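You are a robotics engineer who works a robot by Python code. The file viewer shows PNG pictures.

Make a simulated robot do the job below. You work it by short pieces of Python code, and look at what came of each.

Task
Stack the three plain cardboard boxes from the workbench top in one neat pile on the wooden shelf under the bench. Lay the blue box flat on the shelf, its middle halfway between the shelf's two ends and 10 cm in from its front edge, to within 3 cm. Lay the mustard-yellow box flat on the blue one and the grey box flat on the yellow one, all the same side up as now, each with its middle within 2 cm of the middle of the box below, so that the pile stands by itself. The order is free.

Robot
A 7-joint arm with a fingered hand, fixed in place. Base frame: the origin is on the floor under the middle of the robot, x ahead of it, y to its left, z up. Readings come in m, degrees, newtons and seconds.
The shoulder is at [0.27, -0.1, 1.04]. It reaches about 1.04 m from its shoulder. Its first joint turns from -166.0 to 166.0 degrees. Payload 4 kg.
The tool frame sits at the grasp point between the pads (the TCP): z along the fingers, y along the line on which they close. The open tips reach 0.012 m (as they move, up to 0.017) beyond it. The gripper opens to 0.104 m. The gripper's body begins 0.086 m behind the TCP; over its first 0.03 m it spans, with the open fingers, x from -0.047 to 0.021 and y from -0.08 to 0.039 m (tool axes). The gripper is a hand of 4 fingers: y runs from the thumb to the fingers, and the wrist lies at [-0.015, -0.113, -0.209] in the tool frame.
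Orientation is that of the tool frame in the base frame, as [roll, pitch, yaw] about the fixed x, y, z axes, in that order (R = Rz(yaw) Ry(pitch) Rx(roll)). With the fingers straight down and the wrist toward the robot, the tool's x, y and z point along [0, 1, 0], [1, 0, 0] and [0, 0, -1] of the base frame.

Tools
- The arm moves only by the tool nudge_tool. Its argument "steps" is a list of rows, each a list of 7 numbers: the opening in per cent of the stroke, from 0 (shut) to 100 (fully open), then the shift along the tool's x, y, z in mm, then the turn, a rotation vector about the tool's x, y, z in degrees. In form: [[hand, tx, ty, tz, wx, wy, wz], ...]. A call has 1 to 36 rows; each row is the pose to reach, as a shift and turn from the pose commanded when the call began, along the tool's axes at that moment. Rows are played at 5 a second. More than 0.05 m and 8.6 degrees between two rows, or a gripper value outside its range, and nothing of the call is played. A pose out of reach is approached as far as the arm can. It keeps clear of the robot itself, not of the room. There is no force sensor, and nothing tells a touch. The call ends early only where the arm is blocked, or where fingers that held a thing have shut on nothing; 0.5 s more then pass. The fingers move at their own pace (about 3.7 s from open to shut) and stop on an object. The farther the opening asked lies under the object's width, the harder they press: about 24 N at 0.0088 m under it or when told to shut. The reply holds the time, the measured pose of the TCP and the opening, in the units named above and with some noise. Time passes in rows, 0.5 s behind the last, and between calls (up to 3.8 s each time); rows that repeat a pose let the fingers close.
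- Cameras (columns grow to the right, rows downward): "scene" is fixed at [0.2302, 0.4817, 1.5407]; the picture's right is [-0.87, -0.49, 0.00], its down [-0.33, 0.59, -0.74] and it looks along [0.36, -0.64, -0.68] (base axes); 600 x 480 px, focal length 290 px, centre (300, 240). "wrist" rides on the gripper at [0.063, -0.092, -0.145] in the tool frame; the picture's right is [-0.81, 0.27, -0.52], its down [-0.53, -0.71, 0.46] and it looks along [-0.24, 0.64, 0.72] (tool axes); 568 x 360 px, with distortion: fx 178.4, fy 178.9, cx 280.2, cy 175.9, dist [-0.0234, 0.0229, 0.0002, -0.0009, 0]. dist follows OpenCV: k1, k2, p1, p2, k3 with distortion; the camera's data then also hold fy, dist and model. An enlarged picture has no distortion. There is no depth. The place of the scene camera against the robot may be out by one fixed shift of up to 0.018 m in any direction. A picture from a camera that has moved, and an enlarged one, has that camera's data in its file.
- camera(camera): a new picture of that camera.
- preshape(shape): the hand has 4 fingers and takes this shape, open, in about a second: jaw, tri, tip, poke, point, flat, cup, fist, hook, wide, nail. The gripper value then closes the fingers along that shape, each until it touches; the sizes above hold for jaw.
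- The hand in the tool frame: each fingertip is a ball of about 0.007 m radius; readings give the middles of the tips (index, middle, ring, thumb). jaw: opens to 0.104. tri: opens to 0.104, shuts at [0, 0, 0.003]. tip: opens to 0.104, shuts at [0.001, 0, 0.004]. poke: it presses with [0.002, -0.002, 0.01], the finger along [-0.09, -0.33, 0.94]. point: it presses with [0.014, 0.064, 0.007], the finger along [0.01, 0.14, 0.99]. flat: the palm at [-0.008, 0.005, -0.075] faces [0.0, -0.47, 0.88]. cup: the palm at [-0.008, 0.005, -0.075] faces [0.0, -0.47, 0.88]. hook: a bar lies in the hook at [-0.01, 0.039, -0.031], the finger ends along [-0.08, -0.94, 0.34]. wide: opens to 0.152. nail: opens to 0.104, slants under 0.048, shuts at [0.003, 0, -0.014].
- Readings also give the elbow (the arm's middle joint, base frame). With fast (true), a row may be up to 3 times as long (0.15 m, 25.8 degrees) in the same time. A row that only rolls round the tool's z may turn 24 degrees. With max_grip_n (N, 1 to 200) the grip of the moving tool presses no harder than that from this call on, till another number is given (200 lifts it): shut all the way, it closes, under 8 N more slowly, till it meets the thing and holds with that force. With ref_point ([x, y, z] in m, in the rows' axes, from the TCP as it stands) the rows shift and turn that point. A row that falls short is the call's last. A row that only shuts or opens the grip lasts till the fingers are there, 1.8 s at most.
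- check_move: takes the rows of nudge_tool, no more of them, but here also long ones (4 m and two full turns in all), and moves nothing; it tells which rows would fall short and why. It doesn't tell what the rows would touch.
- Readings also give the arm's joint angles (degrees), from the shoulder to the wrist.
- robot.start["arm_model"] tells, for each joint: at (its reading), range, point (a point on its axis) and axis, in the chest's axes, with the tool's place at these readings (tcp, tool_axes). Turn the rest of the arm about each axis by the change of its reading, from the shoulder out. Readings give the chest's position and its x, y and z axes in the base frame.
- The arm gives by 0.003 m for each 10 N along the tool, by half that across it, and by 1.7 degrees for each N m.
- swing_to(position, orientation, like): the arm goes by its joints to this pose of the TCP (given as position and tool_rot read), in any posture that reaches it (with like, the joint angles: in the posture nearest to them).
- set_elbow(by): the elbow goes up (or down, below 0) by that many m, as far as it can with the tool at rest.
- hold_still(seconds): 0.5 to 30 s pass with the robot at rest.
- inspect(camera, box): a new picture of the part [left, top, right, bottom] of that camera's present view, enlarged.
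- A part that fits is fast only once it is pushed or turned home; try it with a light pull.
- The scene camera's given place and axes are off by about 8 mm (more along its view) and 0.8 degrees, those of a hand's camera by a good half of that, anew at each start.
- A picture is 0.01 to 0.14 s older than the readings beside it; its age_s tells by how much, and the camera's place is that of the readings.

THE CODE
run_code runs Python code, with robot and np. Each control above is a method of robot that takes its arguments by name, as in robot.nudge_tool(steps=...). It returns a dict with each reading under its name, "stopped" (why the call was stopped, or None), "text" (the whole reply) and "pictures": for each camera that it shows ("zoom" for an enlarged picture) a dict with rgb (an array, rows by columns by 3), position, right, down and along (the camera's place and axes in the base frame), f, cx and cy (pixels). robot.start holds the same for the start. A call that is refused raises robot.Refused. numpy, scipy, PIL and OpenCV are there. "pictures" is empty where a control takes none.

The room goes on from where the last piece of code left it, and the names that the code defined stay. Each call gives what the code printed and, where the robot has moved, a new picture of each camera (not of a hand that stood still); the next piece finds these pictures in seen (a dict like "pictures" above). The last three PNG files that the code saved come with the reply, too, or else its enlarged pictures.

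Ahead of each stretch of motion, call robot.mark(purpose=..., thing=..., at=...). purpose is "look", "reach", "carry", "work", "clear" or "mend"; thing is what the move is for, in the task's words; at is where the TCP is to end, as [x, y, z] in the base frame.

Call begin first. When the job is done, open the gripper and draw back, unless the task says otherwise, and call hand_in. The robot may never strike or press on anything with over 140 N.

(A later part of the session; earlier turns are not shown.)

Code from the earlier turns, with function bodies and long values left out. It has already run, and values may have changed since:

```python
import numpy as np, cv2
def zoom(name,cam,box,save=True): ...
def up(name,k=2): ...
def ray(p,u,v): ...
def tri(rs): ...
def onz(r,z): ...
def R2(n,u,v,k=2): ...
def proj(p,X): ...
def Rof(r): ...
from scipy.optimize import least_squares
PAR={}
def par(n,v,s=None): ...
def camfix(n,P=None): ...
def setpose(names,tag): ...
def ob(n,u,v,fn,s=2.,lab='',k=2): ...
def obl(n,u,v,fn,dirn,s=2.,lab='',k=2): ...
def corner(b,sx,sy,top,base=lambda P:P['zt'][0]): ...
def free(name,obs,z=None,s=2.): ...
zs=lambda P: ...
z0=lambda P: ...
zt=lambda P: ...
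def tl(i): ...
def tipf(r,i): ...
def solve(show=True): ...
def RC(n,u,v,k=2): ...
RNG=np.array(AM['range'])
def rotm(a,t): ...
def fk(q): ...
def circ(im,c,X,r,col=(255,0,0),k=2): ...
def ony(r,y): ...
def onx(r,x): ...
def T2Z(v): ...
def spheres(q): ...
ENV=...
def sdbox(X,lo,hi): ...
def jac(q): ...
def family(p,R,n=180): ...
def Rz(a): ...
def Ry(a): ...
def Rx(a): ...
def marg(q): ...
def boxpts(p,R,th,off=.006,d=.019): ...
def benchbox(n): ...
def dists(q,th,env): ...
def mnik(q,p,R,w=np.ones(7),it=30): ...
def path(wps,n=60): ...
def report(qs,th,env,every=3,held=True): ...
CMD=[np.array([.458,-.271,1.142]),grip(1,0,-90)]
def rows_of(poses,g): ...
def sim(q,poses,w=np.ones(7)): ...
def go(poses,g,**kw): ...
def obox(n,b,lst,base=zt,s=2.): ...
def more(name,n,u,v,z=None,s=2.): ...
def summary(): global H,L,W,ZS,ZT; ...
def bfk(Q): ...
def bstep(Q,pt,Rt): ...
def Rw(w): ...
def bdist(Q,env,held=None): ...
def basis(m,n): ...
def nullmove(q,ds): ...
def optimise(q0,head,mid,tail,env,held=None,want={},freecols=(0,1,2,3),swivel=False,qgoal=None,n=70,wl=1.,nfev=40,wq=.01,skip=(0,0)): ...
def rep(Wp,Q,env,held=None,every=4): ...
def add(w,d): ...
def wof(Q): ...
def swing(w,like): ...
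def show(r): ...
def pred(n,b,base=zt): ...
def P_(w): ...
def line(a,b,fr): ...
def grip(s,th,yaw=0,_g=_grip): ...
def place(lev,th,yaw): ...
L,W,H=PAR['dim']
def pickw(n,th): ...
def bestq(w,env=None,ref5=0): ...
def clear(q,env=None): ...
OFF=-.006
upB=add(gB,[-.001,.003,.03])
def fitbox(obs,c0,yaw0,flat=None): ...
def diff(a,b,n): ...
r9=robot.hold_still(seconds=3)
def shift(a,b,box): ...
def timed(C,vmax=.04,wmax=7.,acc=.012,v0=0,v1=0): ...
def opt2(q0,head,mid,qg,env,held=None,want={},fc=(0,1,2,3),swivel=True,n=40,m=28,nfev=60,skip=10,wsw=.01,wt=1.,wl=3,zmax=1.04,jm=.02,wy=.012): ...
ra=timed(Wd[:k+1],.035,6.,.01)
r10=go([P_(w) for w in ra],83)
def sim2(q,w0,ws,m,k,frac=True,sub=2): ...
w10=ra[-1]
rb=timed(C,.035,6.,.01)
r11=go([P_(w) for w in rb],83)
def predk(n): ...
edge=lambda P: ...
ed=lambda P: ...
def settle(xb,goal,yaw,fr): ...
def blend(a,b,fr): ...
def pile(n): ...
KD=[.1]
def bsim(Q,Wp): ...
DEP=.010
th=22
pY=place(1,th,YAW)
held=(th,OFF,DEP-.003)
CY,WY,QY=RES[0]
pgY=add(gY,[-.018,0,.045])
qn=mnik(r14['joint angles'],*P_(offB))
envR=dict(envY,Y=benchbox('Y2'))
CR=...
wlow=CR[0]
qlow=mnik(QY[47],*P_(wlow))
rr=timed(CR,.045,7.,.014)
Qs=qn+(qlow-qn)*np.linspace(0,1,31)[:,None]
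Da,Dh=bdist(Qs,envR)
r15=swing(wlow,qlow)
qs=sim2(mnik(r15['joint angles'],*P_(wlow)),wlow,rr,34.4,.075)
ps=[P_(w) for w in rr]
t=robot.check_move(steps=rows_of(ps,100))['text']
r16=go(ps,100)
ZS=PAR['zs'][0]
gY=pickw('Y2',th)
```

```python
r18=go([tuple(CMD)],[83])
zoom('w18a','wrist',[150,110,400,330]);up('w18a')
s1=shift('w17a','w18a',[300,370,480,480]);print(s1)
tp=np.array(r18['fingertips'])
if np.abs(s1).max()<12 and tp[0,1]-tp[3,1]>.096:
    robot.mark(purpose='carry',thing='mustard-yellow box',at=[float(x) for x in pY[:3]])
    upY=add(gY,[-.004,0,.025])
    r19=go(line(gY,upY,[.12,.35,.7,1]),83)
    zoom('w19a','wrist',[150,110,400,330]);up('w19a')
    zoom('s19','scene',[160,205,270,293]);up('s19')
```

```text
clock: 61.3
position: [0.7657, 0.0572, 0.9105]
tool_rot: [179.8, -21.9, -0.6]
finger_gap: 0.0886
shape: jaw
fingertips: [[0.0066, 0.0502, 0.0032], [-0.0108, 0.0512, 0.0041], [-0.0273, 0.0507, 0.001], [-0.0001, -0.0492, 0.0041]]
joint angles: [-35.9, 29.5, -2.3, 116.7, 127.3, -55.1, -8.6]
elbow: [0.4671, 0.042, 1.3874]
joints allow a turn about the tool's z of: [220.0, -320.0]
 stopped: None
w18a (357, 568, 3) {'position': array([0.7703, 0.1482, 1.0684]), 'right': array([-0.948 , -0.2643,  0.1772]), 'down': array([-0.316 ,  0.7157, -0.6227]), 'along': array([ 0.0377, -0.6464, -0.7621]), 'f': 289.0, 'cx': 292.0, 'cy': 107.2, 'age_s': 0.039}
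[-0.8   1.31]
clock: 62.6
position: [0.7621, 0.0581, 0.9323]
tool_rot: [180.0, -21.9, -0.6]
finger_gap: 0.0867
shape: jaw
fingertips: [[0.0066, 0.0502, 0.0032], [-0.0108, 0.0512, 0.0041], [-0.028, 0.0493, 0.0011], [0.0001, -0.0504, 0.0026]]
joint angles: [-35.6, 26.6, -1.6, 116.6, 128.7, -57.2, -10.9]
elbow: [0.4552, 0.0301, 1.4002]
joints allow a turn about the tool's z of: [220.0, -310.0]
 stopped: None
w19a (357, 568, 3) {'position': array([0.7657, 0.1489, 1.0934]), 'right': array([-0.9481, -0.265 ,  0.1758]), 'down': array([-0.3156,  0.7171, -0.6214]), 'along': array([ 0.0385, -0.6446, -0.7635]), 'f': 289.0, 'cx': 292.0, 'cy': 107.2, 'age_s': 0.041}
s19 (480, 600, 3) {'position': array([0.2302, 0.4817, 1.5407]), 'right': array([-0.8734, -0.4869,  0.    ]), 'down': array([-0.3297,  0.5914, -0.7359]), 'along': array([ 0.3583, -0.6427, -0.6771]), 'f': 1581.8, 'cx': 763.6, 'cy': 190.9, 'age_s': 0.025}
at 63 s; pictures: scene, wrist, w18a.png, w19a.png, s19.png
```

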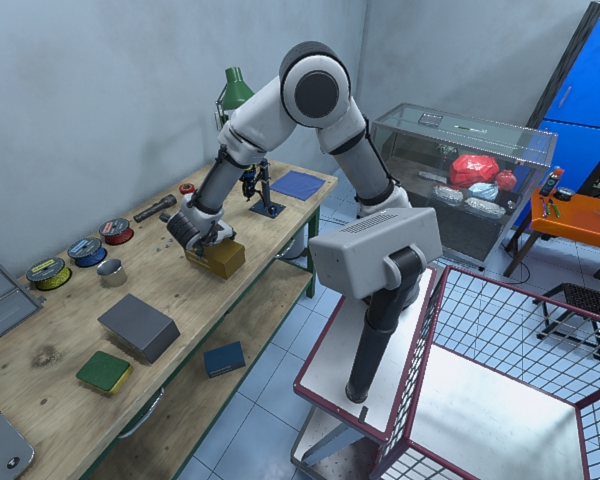

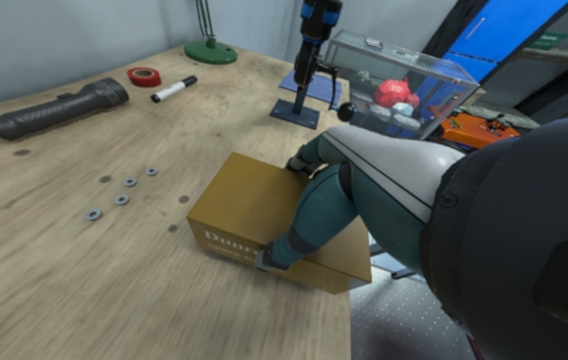

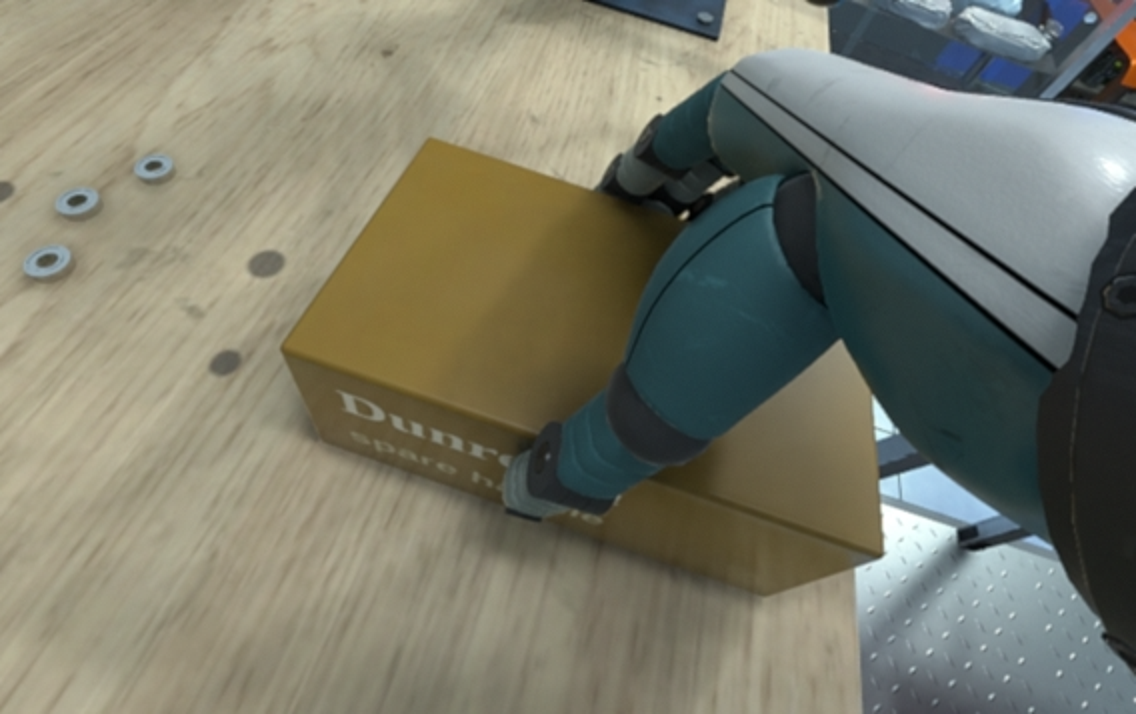

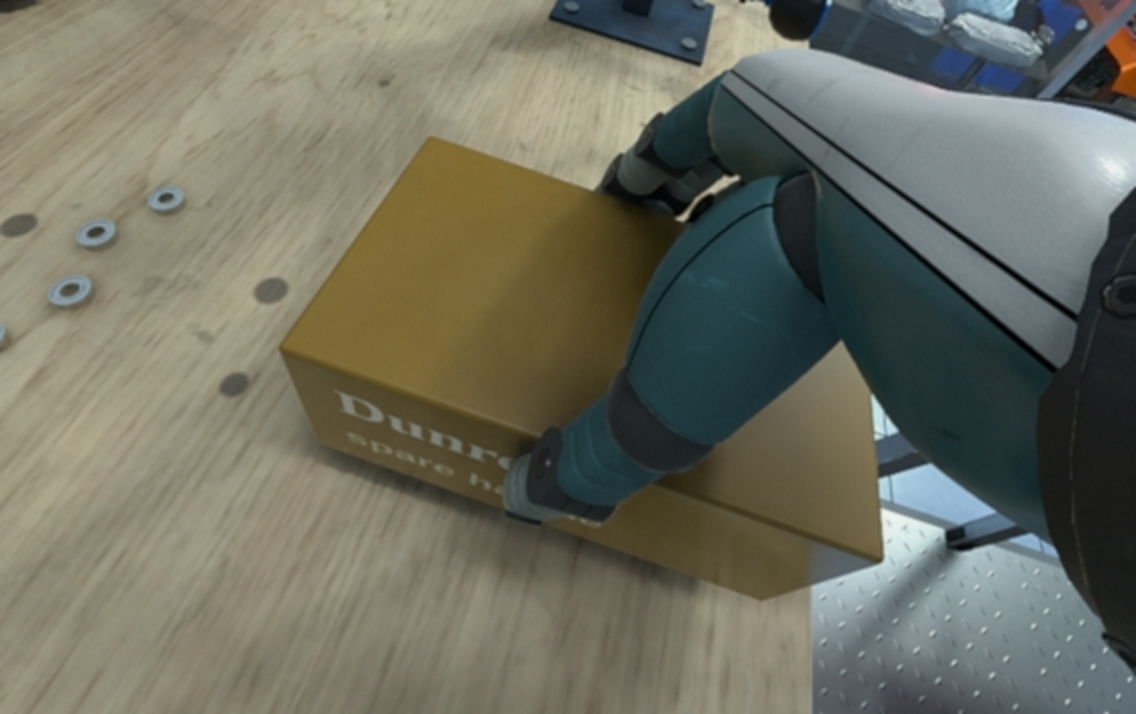

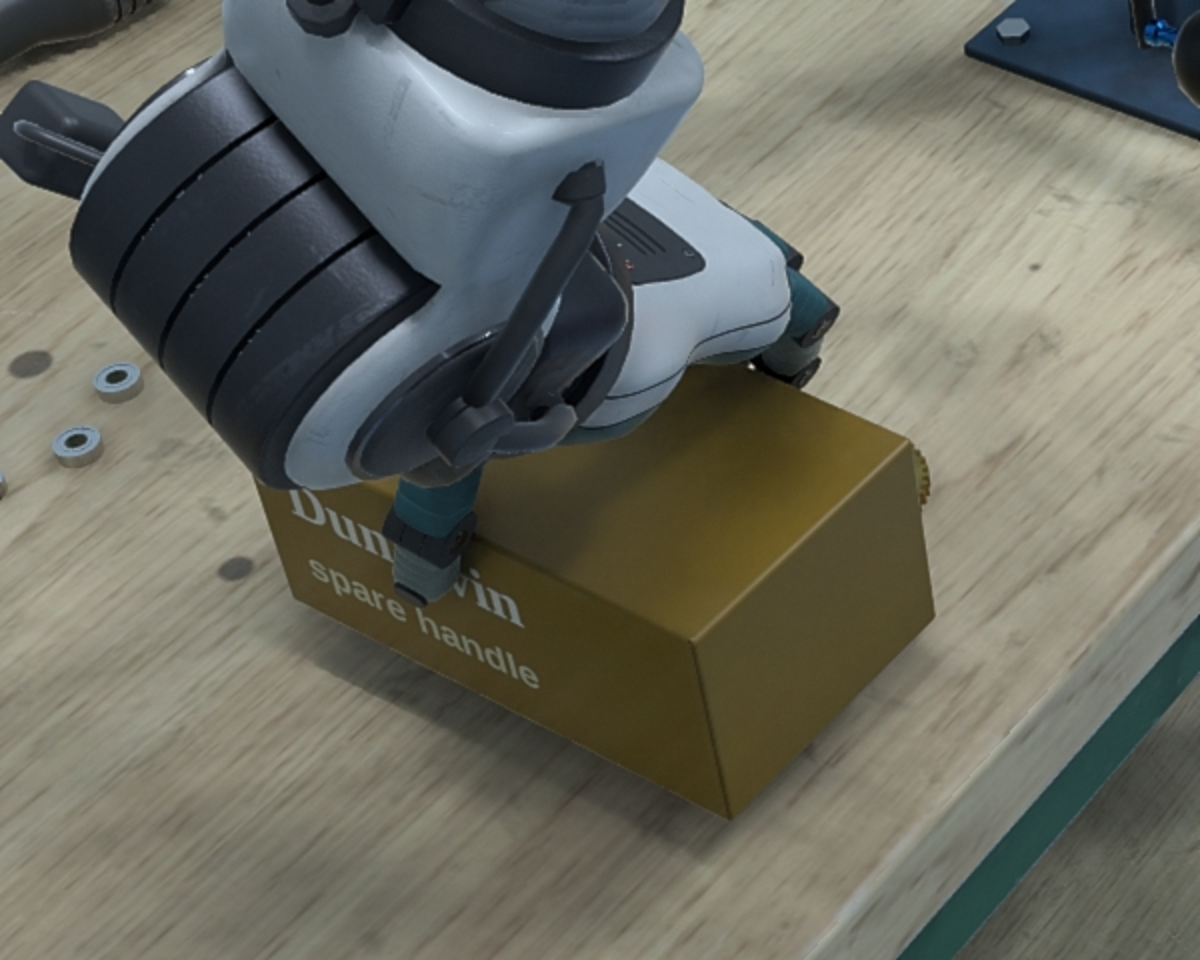

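```python
xb=fitbox([('w19a',[(1,-1,1,430,135),(1,1,1,278,349),(1,1,0,319,445),(-1,1,1,883,561),(-1,1,0,763,601)]),('s19',[(-1,1,1,692,643),(-1,-1,1,910,438),(-1,-1,0,936,616),(-1,1,0,733,821),(1,1,0,295,599)])],[.757,.057,.91],0)
rel=Rz(upY[3]).T@(xb[:3]-upY[:3]);print('box in hand',rel)
TGT=PAR['B3'][:2].copy();YAW=float(np.degrees(PAR['B3'][2]))
ya=YAW-(xb[3]-upY[3])
pY=np.array([*(np.r_[TGT,ZS+1.5*H]-Rz(ya)@rel),ya,th]);preY=add(pY,[0,0,.018])
qm=bestq(add(pY,[0,0,.012]));qpreY=mnik(qm,*P_(preY));print(pY,qpreY,clear(qpreY),clear(mnik(qm,*P_(pY))))
qn=mnik(r19['joint angles'],*P_(upY));envY=dict(ENV,G=benchbox('G'),pile=pile(1));KD[0]=.08
C,Wp,Q=opt2(qn,[upY,add(upY,[-.012,0,.018])],CY[3:],qpreY,envY,held,dict(G=.04,pile=.02),swivel=False,skip=4,n=46,m=20,zmax=1.0,jm=.03)
rep(wof(Q),Q,envY,held,5);CY2=C
rowsY=timed(C,.035,6.,.01);print(len(rowsY));qs=sim2(qn,upY,rowsY,34.4,.075);rep(rowsY,qs,envY,held,100)
print(robot.check_move(steps=rows_of([P_(w) for w in rowsY],83))['text'])
```

```text
box [ 0.756   0.0572  0.9097 -0.4653 -0.8104  1.3098] rms 1.83
box in hand [-0.0068 -0.     -0.0245]
[ 0.8065  0.1234  0.3746 49.839  22.    ] [-61.0673 105.4259 -34.3501  85.2796  28.7388 -19.3279  92.3509] {'top': 0.042, 'drawer': 0.042, 'plat': 0.048} {'top': 0.051, 'drawer': 0.055, 'plat': 0.035}
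cost 0.1642 length 0.989
max tilt 2.7776691792665966
0 [0.763 0.057 0.934] [-1. 22.  0.] [-35.  27.  -2. 116. 129. -57. -11.] [0.46 0.03 1.4 ] arm 0.114 head | hand 0.022 top
5 [0.711 0.064 0.961] [-1. 22. -0.] [-38.  21.   0. 122. 131. -61.  -9.] [0.42 0.02 1.42] arm 0.104 head | hand 0.048 top
10 [0.628 0.079 0.972] [-2. 22. -0.] [-44.  15.   4. 129. 136. -64.  -3.] [0.37 0.   1.44] arm 0.102 head | hand 0.060 top
15 [0.556 0.091 0.957] [-2. 22. -0.] [-50.  13.   8. 135. 140. -65.   6.] [0.35 0.01 1.44] arm 0.077 head | hand 0.046 top
20 [0.518 0.095 0.908] [-5. 22. -0.] [-53.  19.  10. 139. 141. -61.  17.] [0.37 0.05 1.43] arm 0.056 head | hand 0.050 top
25 [0.515 0.086 0.83 ] [-9. 22. -0.] [-54.  31.   8. 139. 137. -52.  28.] [0.41 0.11 1.38] arm 0.060 head | hand 0.050 top
30 [0.53  0.061 0.749] [-11.  22.  -0.] [-55.  45.   2. 138. 128. -42.  38.] [0.46 0.17 1.31] arm 0.062 plat | hand 0.061 top
35 [0.545 0.03  0.671] [-11.  22.  -0.] [-57.  58.  -5. 136. 116. -31.  49.] [0.48 0.21 1.23] arm 0.054 plat | hand 0.077 drawer
40 [0.548 0.008 0.594] [-9. 22. -0.] [-62.  71. -12. 132. 104. -22.  62.] [0.47 0.26 1.14] arm 0.055 plat | hand 0.114 drawer
45 [0.558 0.006 0.529] [-1. 22.  0.] [-68.  83. -16. 126.  86. -17.  79.] [0.44 0.29 1.05] arm 0.052 mast | hand 0.152 col
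50 [0.633 0.036 0.487] [10. 23.  2.] [-66.  88. -20. 116.  72. -18.  82.] [0.45 0.28 1.01] arm 0.060 mast | hand 0.114 pile
55 [0.704 0.065 0.452] [22. 24.  2.] [-64.  94. -25. 106.  57. -18.  86.] [0.47 0.27 0.97] arm 0.049 drawer | hand 0.076 pile
60 [0.763 0.094 0.422] [36. 24.  1.] [-63. 100. -30.  95.  43. -19.  89.] [0.48 0.26 0.93] arm 0.052 top | hand 0.044 pile
65 [0.806 0.123 0.393] [50. 22.  0.] [-61. 105. -34.  85.  29. -19.  92.] [0.48 0.24 0.9 ] arm 0.042 top | hand 0.016 pile
min arm {'top': 0.042, 'drawer': 0.042, 'plat': 0.048, 'mast': 0.052, 'head': 0.055} hand {'top': 0.022, 'plat': 0.052, 'pile': 0.016}
24
0 [0.76  0.057 0.938] [-1. 22.] [-36.  26.  -2. 117. 129. -57. -11.] [0.45 0.03 1.4 ] arm 0.113 head | hand 0.025 top
23 [0.558 0.006 0.529] [-1. 22.] [-69.  83. -16. 126.  86. -16.  79.] [0.44 0.29 1.05] arm 0.049 mast | hand 0.152 col
min arm {'top': 0.053, 'plat': 0.053, 'mast': 0.049, 'head': 0.055} hand {'top': 0.025, 'plat': 0.052}
every row is in reach
fingertips at the last pose, as now bent (base frame): [[0.564, -0.044, 0.528], [0.548, -0.045, 0.522], [0.531, -0.043, 0.518], [0.56, 0.056, 0.527]]
at 63 s; pictures: scene, wrist
```

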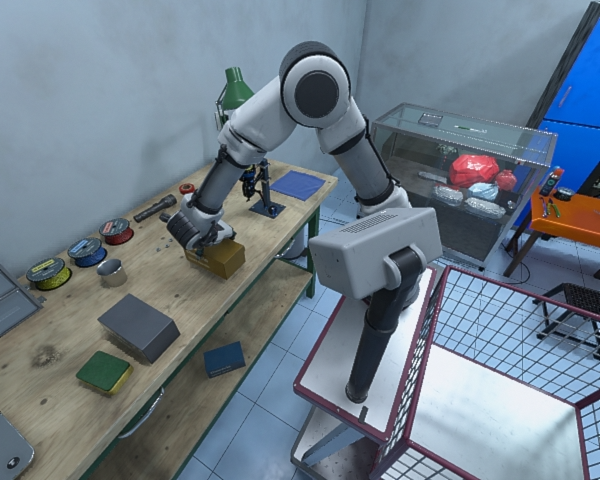

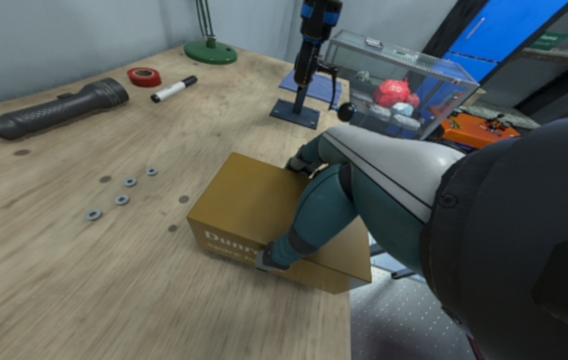

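```python
robot.mark(purpose='carry',thing='mustard-yellow box',at=[float(x) for x in pY[:3]])
r20=go([P_(w) for w in rowsY],83)
zoom('w20a','wrist',[150,110,400,330]);up('w20a')
qn=np.array(r20['joint angles']);Qs=qn+(qpreY-qn)*np.linspace(0,1,25)[:,None];Da,Dh=bdist(Qs,envY,held);print(Da.min(),Dh.min())
s1=shift('w19a','w20a',[325,380,480,480]);print(s1)
if r20['stopped'] is None and np.abs(s1).max()<6 and Da.min()>.03 and Dh.min()>.012:
    r21=swing(preY,qpreY);print(clear(r21['joint angles']))
    zoom('w21a','wrist',[150,110,400,330]);up('w21a');setpose(['w21a'],'21')
    zoom('s21','scene',[180,320,280,400]);up('s21');pred('w21a','B3',zs)
```

```text
clock: 68.6
position: [0.5566, 0.0057, 0.5295]
tool_rot: [179.7, -21.8, -0.8]
finger_gap: 0.0868
shape: jaw
fingertips: [[0.0066, 0.0502, 0.0032], [-0.0108, 0.0512, 0.0041], [-0.0278, 0.0496, 0.0004], [-0.0005, -0.052, 0.0027]]
joint angles: [-72.7, 84.2, -19.1, 126.0, 87.5, -12.0, 79.7]
elbow: [0.4084, 0.3023, 1.0432]
joints allow a turn about the tool's z of: [270.0, -10.0]
 stopped: None
w20a (357, 568, 3) {'position': array([0.5612, 0.0978, 0.6862]), 'right': array([-0.9493, -0.259 ,  0.1782]), 'down': array([-0.3125,  0.716 , -0.6243]), 'along': array([ 0.0341, -0.6483, -0.7606]), 'f': 289.0, 'cx': 292.0, 'cy': 107.2, 'age_s': 0.036}
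0.030147916735994415 0.015577475545693387
[17.7   3.03]
at 69 s; pictures: scene, wrist, w20a.png
```

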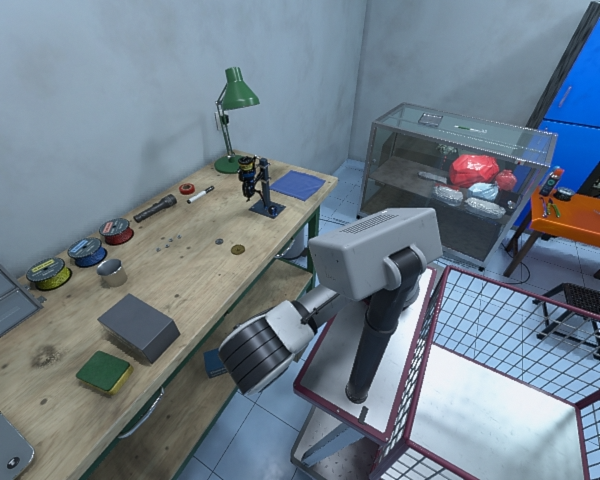

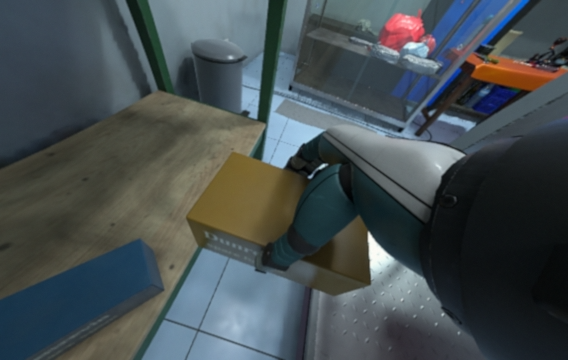

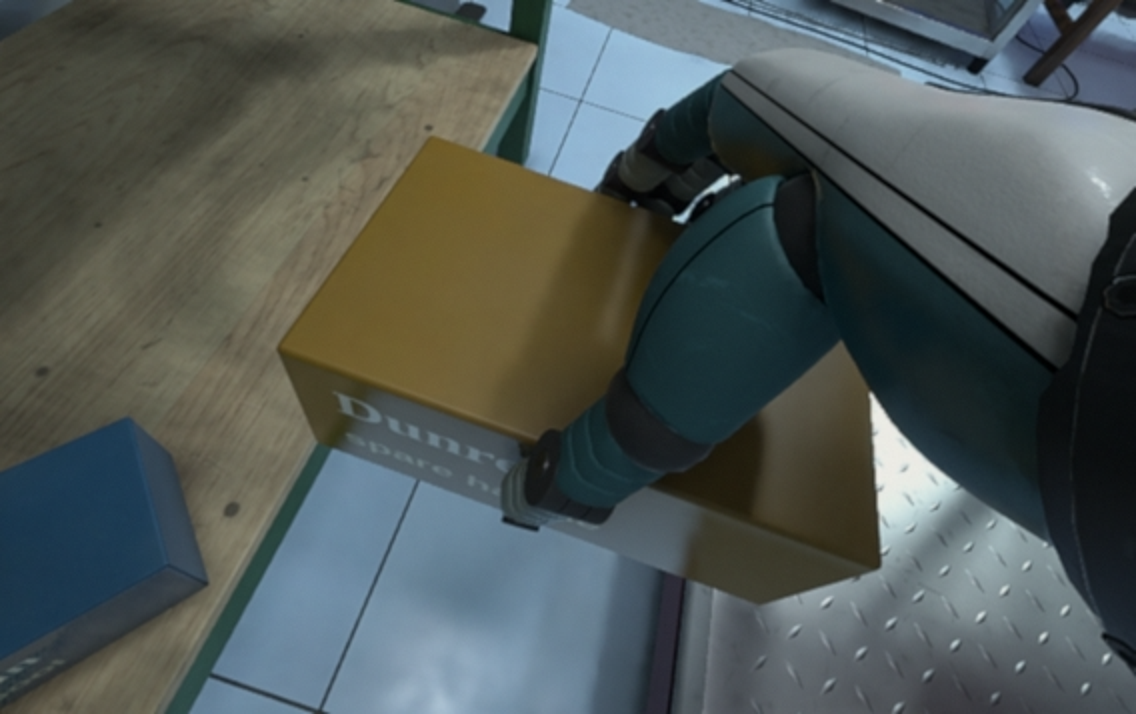

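```python
preY=add(pY,[0,0,.02]);qpreY=mnik(qpreY,*P_(preY))
r21=swing(preY,qpreY);print(clear(r21['joint angles']))
zoom('w21a','wrist',[150,110,400,330]);up('w21a');setpose(['w21a'],'21')
zoom('s21','scene',[180,320,280,400]);up('s21');pred('w21a','B3',zs)
```

```text
clock: 70.5
position: [0.8063, 0.1223, 0.3953]
tool_rot: [-179.9, -22.0, 49.5]
finger_gap: 0.0842
shape: jaw
fingertips: [[0.0053, 0.0501, 0.0026], [-0.0103, 0.0518, 0.0039], [-0.0271, 0.0514, 0.0001], [-0.0012, -0.0521, 0.0033]]
joint angles: [-61.6, 105.1, -34.8, 86.2, 27.4, -19.3, 94.4]
elbow: [0.4803, 0.2435, 0.8949]
 stopped: None
like [-61.  105.1 -34.3  85.6  28.5 -19.4  92.3] cmd [0.8065 0.1234 0.3946]
{'top': 0.043, 'drawer': 0.041, 'plat': 0.046}
w21a (357, 568, 3) {'position': array([0.7386, 0.1847, 0.554 ]), 'right': array([-0.4039, -0.898 ,  0.1744]), 'down': array([-0.7528,  0.218 , -0.6211]), 'along': array([ 0.5197, -0.3823, -0.7641]), 'f': 289.0, 'cx': 292.0, 'cy': 107.2, 'age_s': 0.026}
s21 (480, 600, 3) {'position': array([0.2302, 0.4817, 1.5407]), 'right': array([-0.8734, -0.4869,  0.    ]), 'down': array([-0.3297,  0.5914, -0.7359]), 'along': array([ 0.3583, -0.6427, -0.6771]), 'f': 1740.0, 'cx': 720.0, 'cy': -480.0, 'age_s': 0.043}
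B3 -1 -1 [(0, array([707., 435.])), (1, array([758., 385.]))]
B3 -1 1 [(0, array([684., 625.])), (1, array([743., 608.]))]
B3 1 -1 [(0, array([436., 343.])), (1, array([434., 276.]))]
B3 1 1 [(0, array([354., 510.])), (1, array([332., 465.]))]
at 71 s; pictures: scene, wrist, w21a.png, s21.png
```

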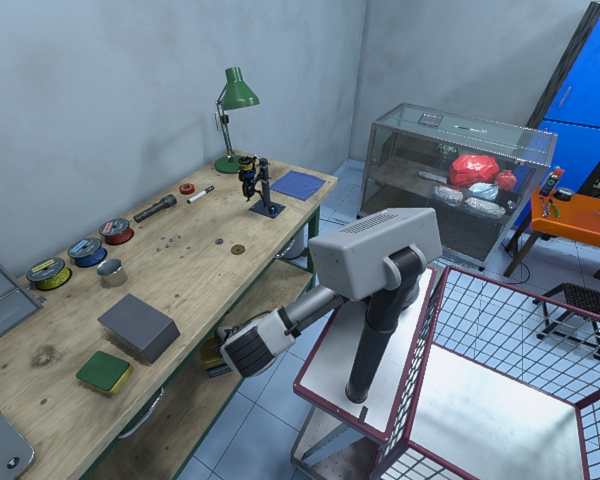

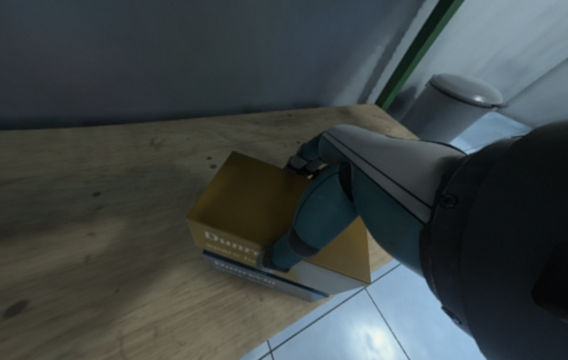

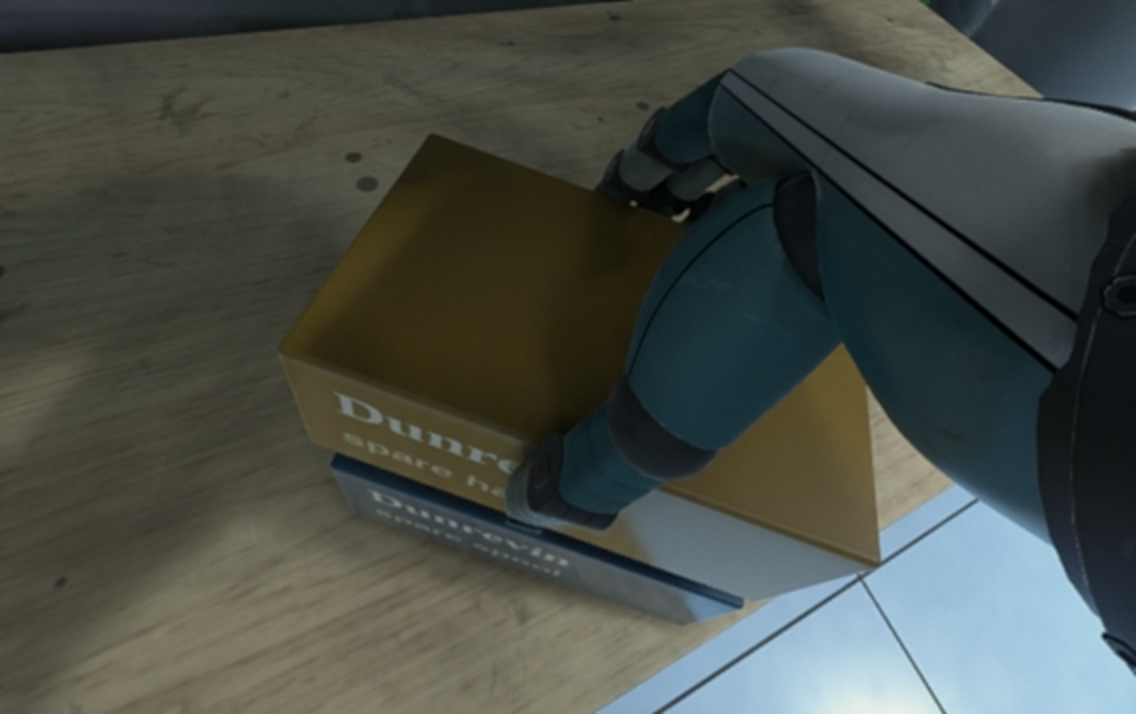

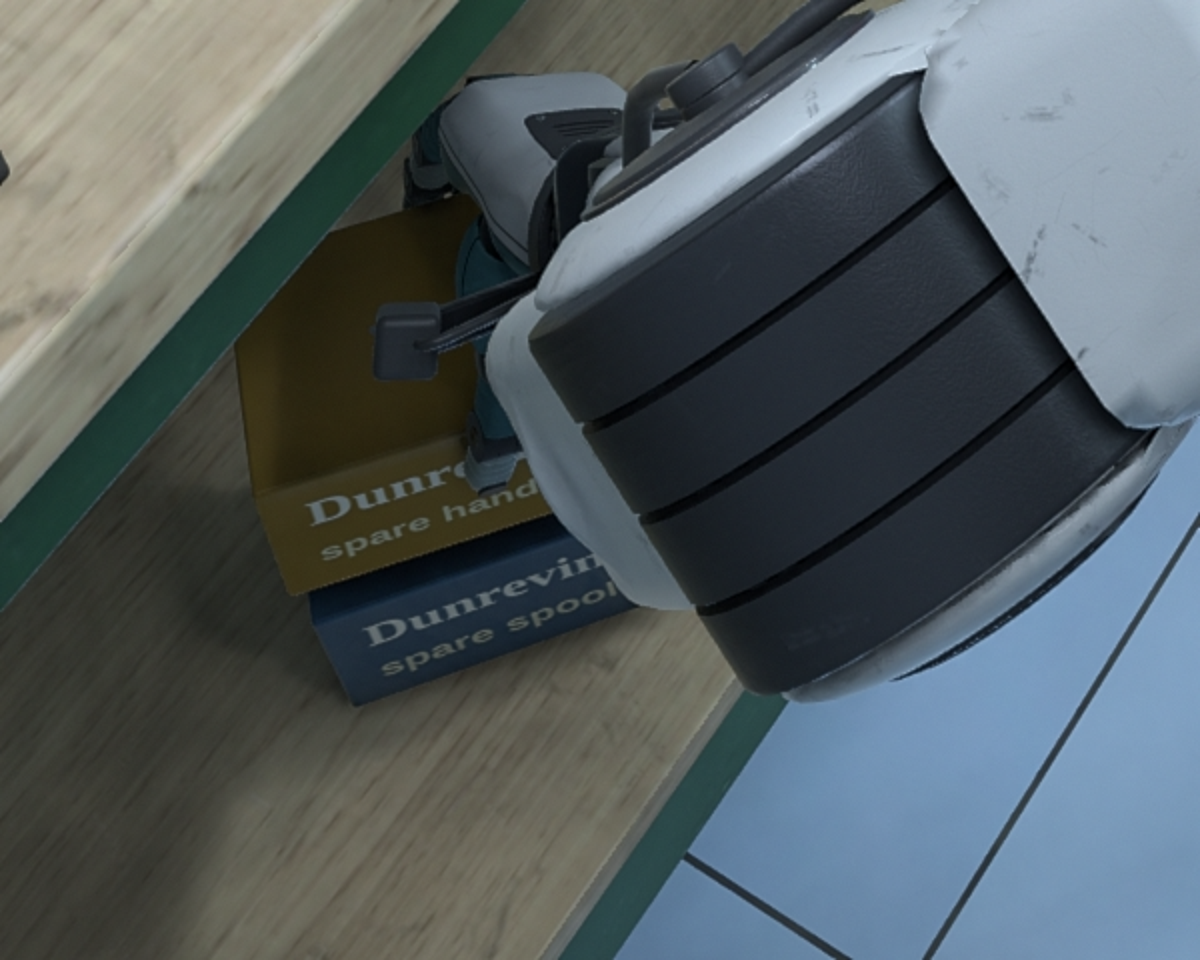

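```python
obox('w21a','B3',[(-1,1,0,684,625),(-1,1,1,743,608),(1,1,0,354,511),(1,1,1,330,466)],zs)
sd=solve();ZS=PAR['zs'][0];TGT=PAR['B3'][:2].copy();YAW=float(np.degrees(PAR['B3'][2]))
xb=fitbox([('w21a',[(1,-1,1,431,132),(1,1,1,277,351),(1,1,0,313,443),(-1,1,1,880,564),(-1,1,0,754,602)]),('s21',[(1,1,1,253,497),(1,1,0,290,597)])],[.8,.12,.37],50)
print('gap',xb[2]-1.5*H-ZS,TGT,YAW)
ps=settle(xb,[*TGT,ZS+1.5*H-.0003],YAW,[(.2,.35),(.5,.8),(.78,1),(.94,1),(1,1)])
qs=np.array(sim(r21['joint angles'],ps));print(qs[-1].round(1),clear(qs[-1]),bdist(qs,ENV)[0].min())
t=robot.check_move(steps=rows_of(ps,83))['text'];assert t.startswith('every'),t
assert bdist(qs,ENV)[0].min()>.02 and abs(xb[4])<5 and abs(xb[5])<5
r22=go(ps,83)
zoom('w22a','wrist',[150,110,400,330]);up('w22a')
zoom('s22','scene',[180,320,280,400]);up('s22')
```

```text
cost 46.62880525690181 220
  res w2a B-1-11 [278. 627.] [-2.0298 -0.2983]
box [ 0.8029  0.1191  0.3709 50.026  -2.562   1.2206] rms 0.86
gap 0.02080968748894002 [0.8021 0.1182] 49.95664092525837
[-63.8 109.6 -37.7  81.   31.1 -13.6  93.6] {'top': 0.063, 'drawer': 0.057, 'plat': 0.018, 'mast': 0.069} 0.017862217909155077
Traceback (most recent call last):
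  File "code64", line 9, in <module>
    assert bdist(qs,ENV)[0].min()>.02 and abs(xb[4])<5 and abs(xb[5])<5
           ^^^^^^^^^^^^^^^^^^^^^^^^^^^^^^^^^^^^^^^^^^^^^^^^^^^^^^^^^^^^
AssertionError
at 71 s; pictures: scene, wrist
```

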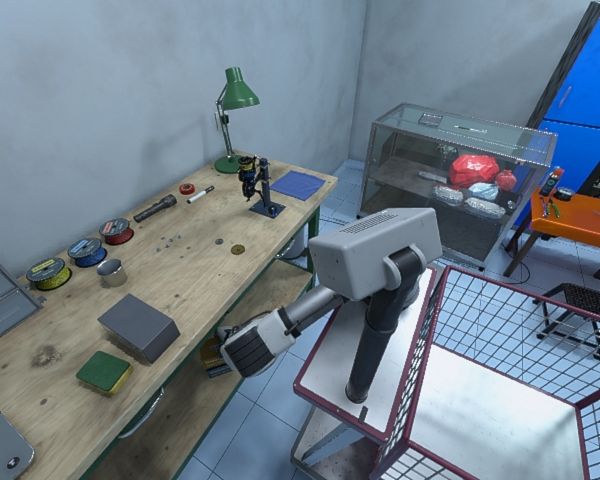

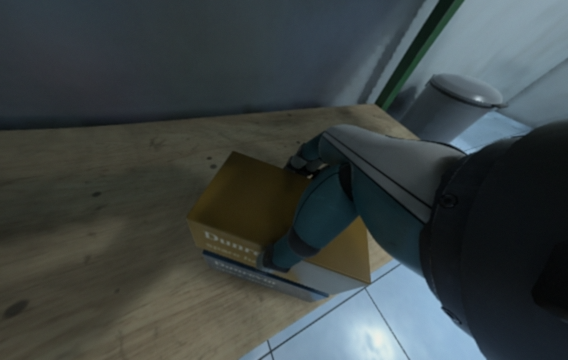

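```python
r22=go(ps,83);print(clear(r22['joint angles']))
zoom('w22a','wrist',[150,110,400,330]);up('w22a')
zoom('s22','scene',[180,320,280,400]);up('s22')
```

```text
clock: 72.0
position: [0.8065, 0.1234, 0.3748]
tool_rot: [178.6, -19.4, 50.5]
finger_gap: 0.0869
shape: jaw
fingertips: [[0.0053, 0.0504, 0.0039], [-0.0103, 0.0518, 0.0039], [-0.0271, 0.0514, 0.0001], [0.0006, -0.0526, 0.0029]]
joint angles: [-63.8, 109.0, -37.3, 82.0, 31.0, -14.5, 93.2]
elbow: [0.4617, 0.2381, 0.8733]
joints allow a turn about the tool's z of: [180.0, -10.0]
 stopped: None
{'top': 0.062, 'drawer': 0.056, 'plat': 0.02, 'mast': 0.069}
w22a (357, 568, 3) {'position': array([0.7386, 0.1911, 0.5315]), 'right': array([-0.3956, -0.8909,  0.2232]), 'down': array([-0.7604,  0.1813, -0.6236]), 'along': array([ 0.515 , -0.4164, -0.7492]), 'f': 289.0, 'cx': 292.0, 'cy': 107.2, 'age_s': 0.028}
s22 (480, 600, 3) {'position': array([0.2302, 0.4817, 1.5407]), 'right': array([-0.8734, -0.4869,  0.    ]), 'down': array([-0.3297,  0.5914, -0.7359]), 'along': array([ 0.3583, -0.6427, -0.6771]), 'f': 1740.0, 'cx': 720.0, 'cy': -480.0, 'age_s': 0.046}
at 72 s; pictures: scene, wrist, w22a.png, s22.png
```

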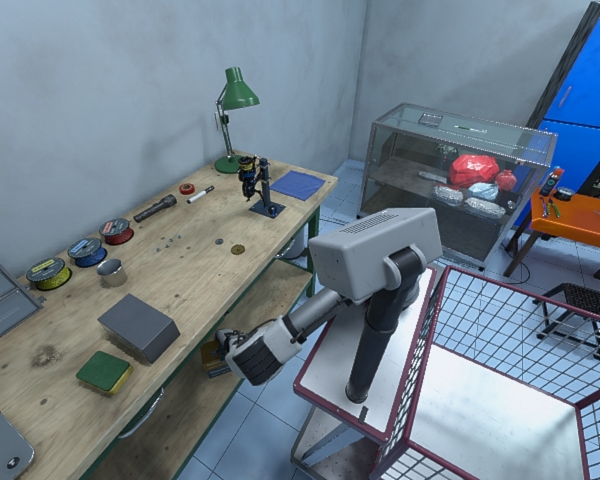

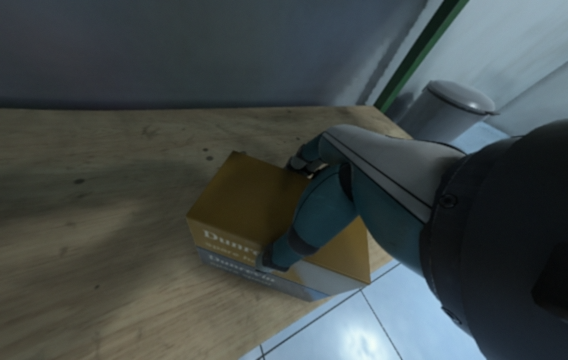

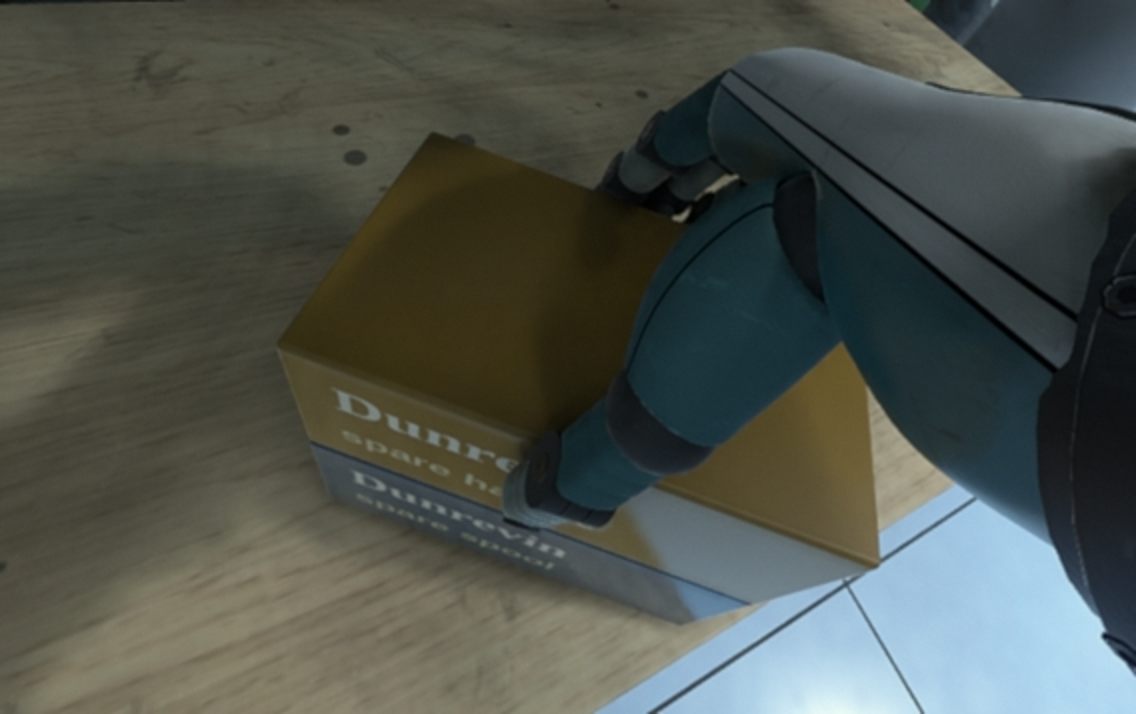

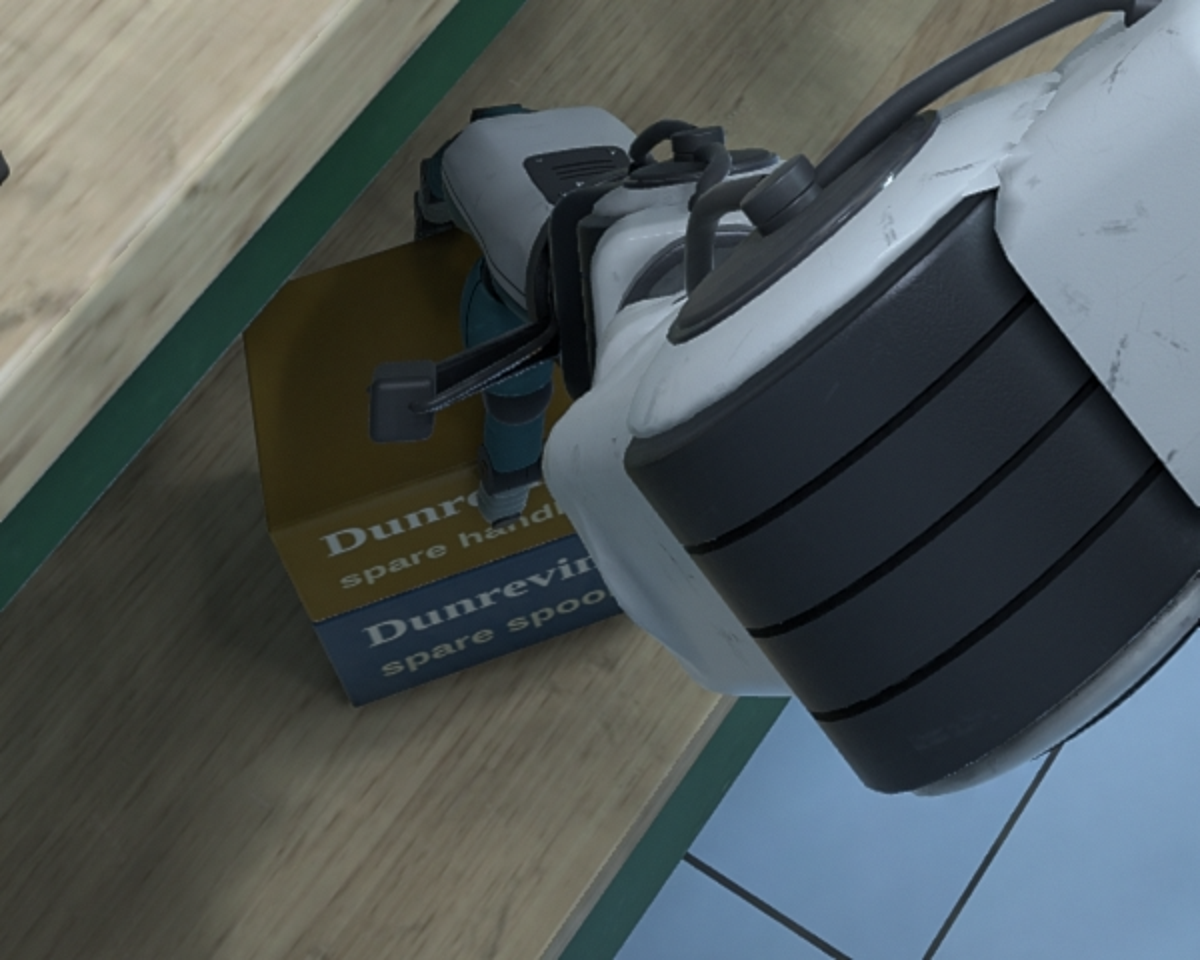

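```python
DATA=[(r9,upB,ra,r10),(r10,w10,rb,r11),(r15,wlow,rr,r16),(r19,upY,rowsY,r20)]
for m,k in [(34.4,.075),(40,.06),(45,.05),(51.6,.04),(60,.03),(69,.025)]:
    print(m,k,[(sim2(mnik(a['joint angles'],*P_(w0)),w0,ws,m,k)[-1]-mnik(b['joint angles'],*P_(ws[-1])))[[0,4]].round(1) for a,w0,ws,b in DATA])
th=31
gG=pickw('G',th);pG=place(2,th,YAW);preG=add(pG,[0,0,.015])
qm=bestq(add(pG,[0,0,.008]));print(qm)
for ds in (0,4,8,12):
    q=nullmove(qm,[ds])[0];print(ds,q.round(0),clear(mnik(q,*P_(preG))),clear(mnik(q,*P_(pG))),clear(mnik(q,*P_(add(pG,[0,0,0,0,-2.5])))))
```

```text
34.4 0.075 [array([-0.6,  0.7]), array([-0.1, -0.8]), array([ 0.4, -0.2]), array([ 3.9, -0.7])]
40 0.06 [array([-1. ,  1.1]), array([0.2, 1.3]), array([ 1. , -0.4]), array([ 5.9, -1.1])]
45 0.05 [array([-1.2,  1.4]), array([0.3, 2.6]), array([ 1.4, -0.6]), array([ 7.3, -1.4])]
51.6 0.04 [array([-1.4,  1.7]), array([0.5, 3.7]), array([ 1.9, -0.8]), array([ 8.5, -1.6])]
60 0.03 [array([-1.4,  1.6]), array([0.5, 4.1]), array([ 2.3, -0.9]), array([ 9.4, -1.8])]
69 0.025 [array([-2. ,  2.3]), array([0.6, 4.9]), array([ 2.8, -1.1]), array([10.5, -2.1])]
[-64.9573 102.4202 -36.7885  96.1448  20.8024 -30.7434 108.4606]
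0 [-65. 102. -37.  96.  21. -31. 108.] {'top': 0.049, 'drawer': 0.032, 'plat': 0.043, 'mast': 0.064} {'top': 0.054, 'drawer': 0.043, 'plat': 0.034, 'mast': 0.064} {'top': 0.049, 'drawer': 0.036, 'plat': 0.039, 'mast': 0.065}
4 [-64. 102. -35.  96.  22. -31. 105.] {'top': 0.044, 'drawer': 0.032, 'plat': 0.053} {'top': 0.048, 'drawer': 0.043, 'plat': 0.044, 'mast': 0.07} {'top': 0.044, 'drawer': 0.036, 'plat': 0.048}
8 [-62. 101. -34.  96.  23. -32. 102.] {'top': 0.038, 'drawer': 0.032, 'plat': 0.064} {'top': 0.042, 'drawer': 0.042, 'plat': 0.055} {'top': 0.039, 'drawer': 0.036, 'plat': 0.058}
12 [-61. 100. -33.  96.  24. -33.  99.] {'top': 0.033, 'drawer': 0.032} {'top': 0.036, 'drawer': 0.041, 'plat': 0.065} {'top': 0.033, 'drawer': 0.035, 'plat': 0.067}
at 72 s; pictures: none, as the robot has not moved
```

```python
DR=dict(m=25.,k=.1,k0=0.)
def push(Q): return DR['k']*(-np.maximum(Q-(RNG[:,1]-DR['m']),0)+np.maximum(RNG[:,0]+DR['m']-Q,0))+DR['k0']*(RNG.mean(1)-Q)
def bsim(Q,Wp):
    Rt=Rw(Wp);out=[Q]
    for i in range(1,Wp.shape[1]):
        g=push(Q);p,R,P,A,_,_=bfk(Q);J=np.concatenate([np.cross(A,p[:,None]-P),A],2).transpose(0,2,1);Jt=J.transpose(0,2,1)
        Q=Q+KD[0]*(g-(Jt@np.linalg.solve(J@Jt+1e-9*np.eye(6),J@g[...,None]))[...,0])
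        Q=bstep(Q,Wp[:,i,:3],Rt[:,i]);out.append(Q)
    return np.stack(out,1)
def sim3(q,w0,ws):
    A=np.vstack([w0,ws]);t=np.arange(0,len(ws)+.1,.5);Wp=np.column_stack([np.interp(t,np.arange(len(A)),A[:,j]) for j in range(5)])
    k=KD[0];KD[0]=1;Q=bsim(mnik(q,*P_(w0))[None],Wp[None])[0];KD[0]=k;return Q[2::2]
def err(x):
    DR.update(m=x[0],k=x[1],k0=x[2]);return np.concatenate([(sim3(a['joint angles'],w0,ws)[-1]-mnik(b['joint angles'],*P_(ws[-1])))[[0,4]] for a,w0,ws,b in DATA])
so=least_squares(err,[25,.1,.0005],x_scale=[5,.05,.001],diff_step=1e-3,max_nfev=25);print(so.x,err(so.x).round(1))
qpreG=mnik(nullmove(qm,[4])[0],*P_(preG))
envG=dict(ENV,pile=pile(2),sponge=([.68,.39,.85],[.8,.49,.885]));held=(th,OFF,DEP-.003);KD[0]=1.1
F=np.array([q for q in family(*P_(gG),72) if 0<q[1]<70 and q[5]<0]);q0=F[np.abs(F[:,2]).argmin()]
C,Wp,Q=opt2(q0,[gG,add(gG,[0,0,.02]),add(gG,[-.004,0,.045])],[[.67,.27,.97,-5,th],[.55,.15,.97,-12,th],[.52,.1,.87,-18,th],[.53,.07,.74,-20,th],[.55,.03,.63,-10,th],[.57,.02,.55,5,th]],qpreG,envG,held,dict(pile=.015,sponge=.02),swivel=True,skip=8,n=50,m=18,zmax=1.0,jm=.03)
rep(wof(Q),Q,envG,held,3);CG,WG,QG=C,Wp,Q
```

```text
[45.4807  0.0459 -0.003 ] [-0.4  0.5 -0.1 -1.  -0.4  0.2  0.3 -0.1]
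cost 0.1898 length 0.959
max tilt 3.5978131747165008
0 [0.766 0.33  0.909] [-0. 31.  0.] [-34.  54.  36.  81. 114. -92.   8.] [0.56 0.12 1.26] arm 0.069 sponge | hand -0.003 top
3 [0.764 0.33  0.929] [-0. 31.  0.] [-35.  52.  35.  81. 115. -93.   7.] [0.55 0.12 1.27] arm 0.087 sponge | hand 0.016 sponge
6 [0.753 0.33  0.945] [-0. 31.  0.] [-35.  50.  35.  82. 117. -93.   7.] [0.54 0.12 1.29] arm 0.103 sponge | hand 0.016 sponge
9 [0.724 0.329 0.961] [ 0. 31.  0.] [-36.  47.  35.  85. 119. -94.   8.] [0.52 0.12 1.31] arm 0.119 sponge | hand 0.022 sponge
12 [0.677 0.329 0.975] [ 0. 31.  0.] [-38.  43.  36.  90. 122. -95.  12.] [0.5  0.11 1.33] arm 0.115 head | hand 0.034 sponge
15 [0.625 0.329 0.983] [ 0. 31. -0.] [-41.  40.  38.  95. 126. -95.  17.] [0.48 0.11 1.34] arm 0.100 head | hand 0.040 sponge
18 [0.579 0.33  0.976] [-0. 31. -0.] [-44.  40.  38.  98. 129. -95.  22.] [0.46 0.12 1.35] arm 0.073 head | hand 0.044 sponge
21 [0.546 0.333 0.952] [-0. 31. -0.] [-47.  41.  38. 100. 131. -94.  26.] [0.46 0.14 1.34] arm 0.058 head | hand 0.047 top
24 [0.525 0.334 0.913] [ 0. 31. -0.] [-50.  44.  37. 102. 130. -91.  31.] [0.46 0.16 1.32] arm 0.053 head | hand 0.045 top
27 [0.518 0.333 0.861] [ 2. 31. -0.] [-52.  49.  36. 104. 127. -87.  34.] [0.46 0.18 1.3 ] arm 0.055 head | hand 0.051 top
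30 [0.522 0.33  0.8  ] [ 6. 31. -0.] [-53.  54.  33. 106. 121. -82.  37.] [0.47 0.2  1.26] arm 0.060 head | hand 0.045 top
33 [0.536 0.323 0.739] [10. 31. -0.] [-54.  60.  29. 106. 114. -77.  39.] [0.48 0.22 1.22] arm 0.065 head | hand 0.050 hL
36 [0.558 0.315 0.684] [15. 31. -0.] [-54.  65.  25. 106. 106. -72.  40.] [0.49 0.23 1.19] arm 0.077 head | hand 0.051 hL
39 [0.582 0.304 0.636] [21. 31. -0.] [-53.  69.  21. 106.  97. -67.  41.] [0.5  0.24 1.16] arm 0.068 plat | hand 0.057 drawer
42 [0.603 0.292 0.6  ] [29. 31.  0.] [-53.  72.  17. 108.  86. -63.  43.] [0.51 0.24 1.13] arm 0.056 plat | hand 0.081 drawer
45 [0.617 0.277 0.575] [38. 31.  0.] [-53.  75.  13. 111.  73. -60.  46.] [0.52 0.24 1.12] arm 0.053 plat | hand 0.084 drawer
48 [0.627 0.259 0.556] [50. 31.  0.] [-51.  77.   9. 115.  56. -60.  51.] [0.53 0.23 1.1 ] arm 0.063 plat | hand 0.083 drawer
51 [0.647 0.239 0.529] [54. 32.  1.] [-52.  80.   2. 114.  47. -57.  58.] [0.53 0.24 1.07] arm 0.088 plat | hand 0.096 drawer
54 [0.674 0.215 0.502] [52. 33.  2.] [-54.  84.  -5. 111.  42. -53.  67.] [0.52 0.24 1.05] arm 0.072 top | hand 0.089 pile
57 [0.702 0.191 0.48 ] [51. 33.  3.] [-57.  88. -12. 108.  37. -48.  76.] [0.51 0.25 1.02] arm 0.061 top | hand 0.048 pile
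60 [0.732 0.167 0.466] [51. 33.  3.] [-59.  92. -19. 105.  32. -43.  85.] [0.5  0.25 0.99] arm 0.055 top | hand 0.017 pile
63 [0.763 0.146 0.458] [50. 32.  2.] [-61.  95. -26. 101.  28. -38.  94.] [0.49 0.26 0.96] arm 0.042 drawer | hand 0.010 pile
66 [0.795 0.128 0.456] [50. 31.  1.] [-63.  99. -33.  98.  23. -33. 102.] [0.48 0.26 0.94] arm 0.036 drawer | hand 0.010 pile
67 [0.806 0.123 0.457] [50. 31.  0.] [-64. 101. -35.  97.  21. -32. 105.] [0.47 0.26 0.93] arm 0.032 drawer | hand 0.012 pile
min arm {'top': 0.044, 'drawer': 0.032, 'plat': 0.053, 'head': 0.053} hand {'top': -0.003, 'drawer': 0.038, 'hL': 0.045, 'pile': 0.009, 'sponge': 0.014}
at 72 s; pictures: none, as the robot has not moved
```

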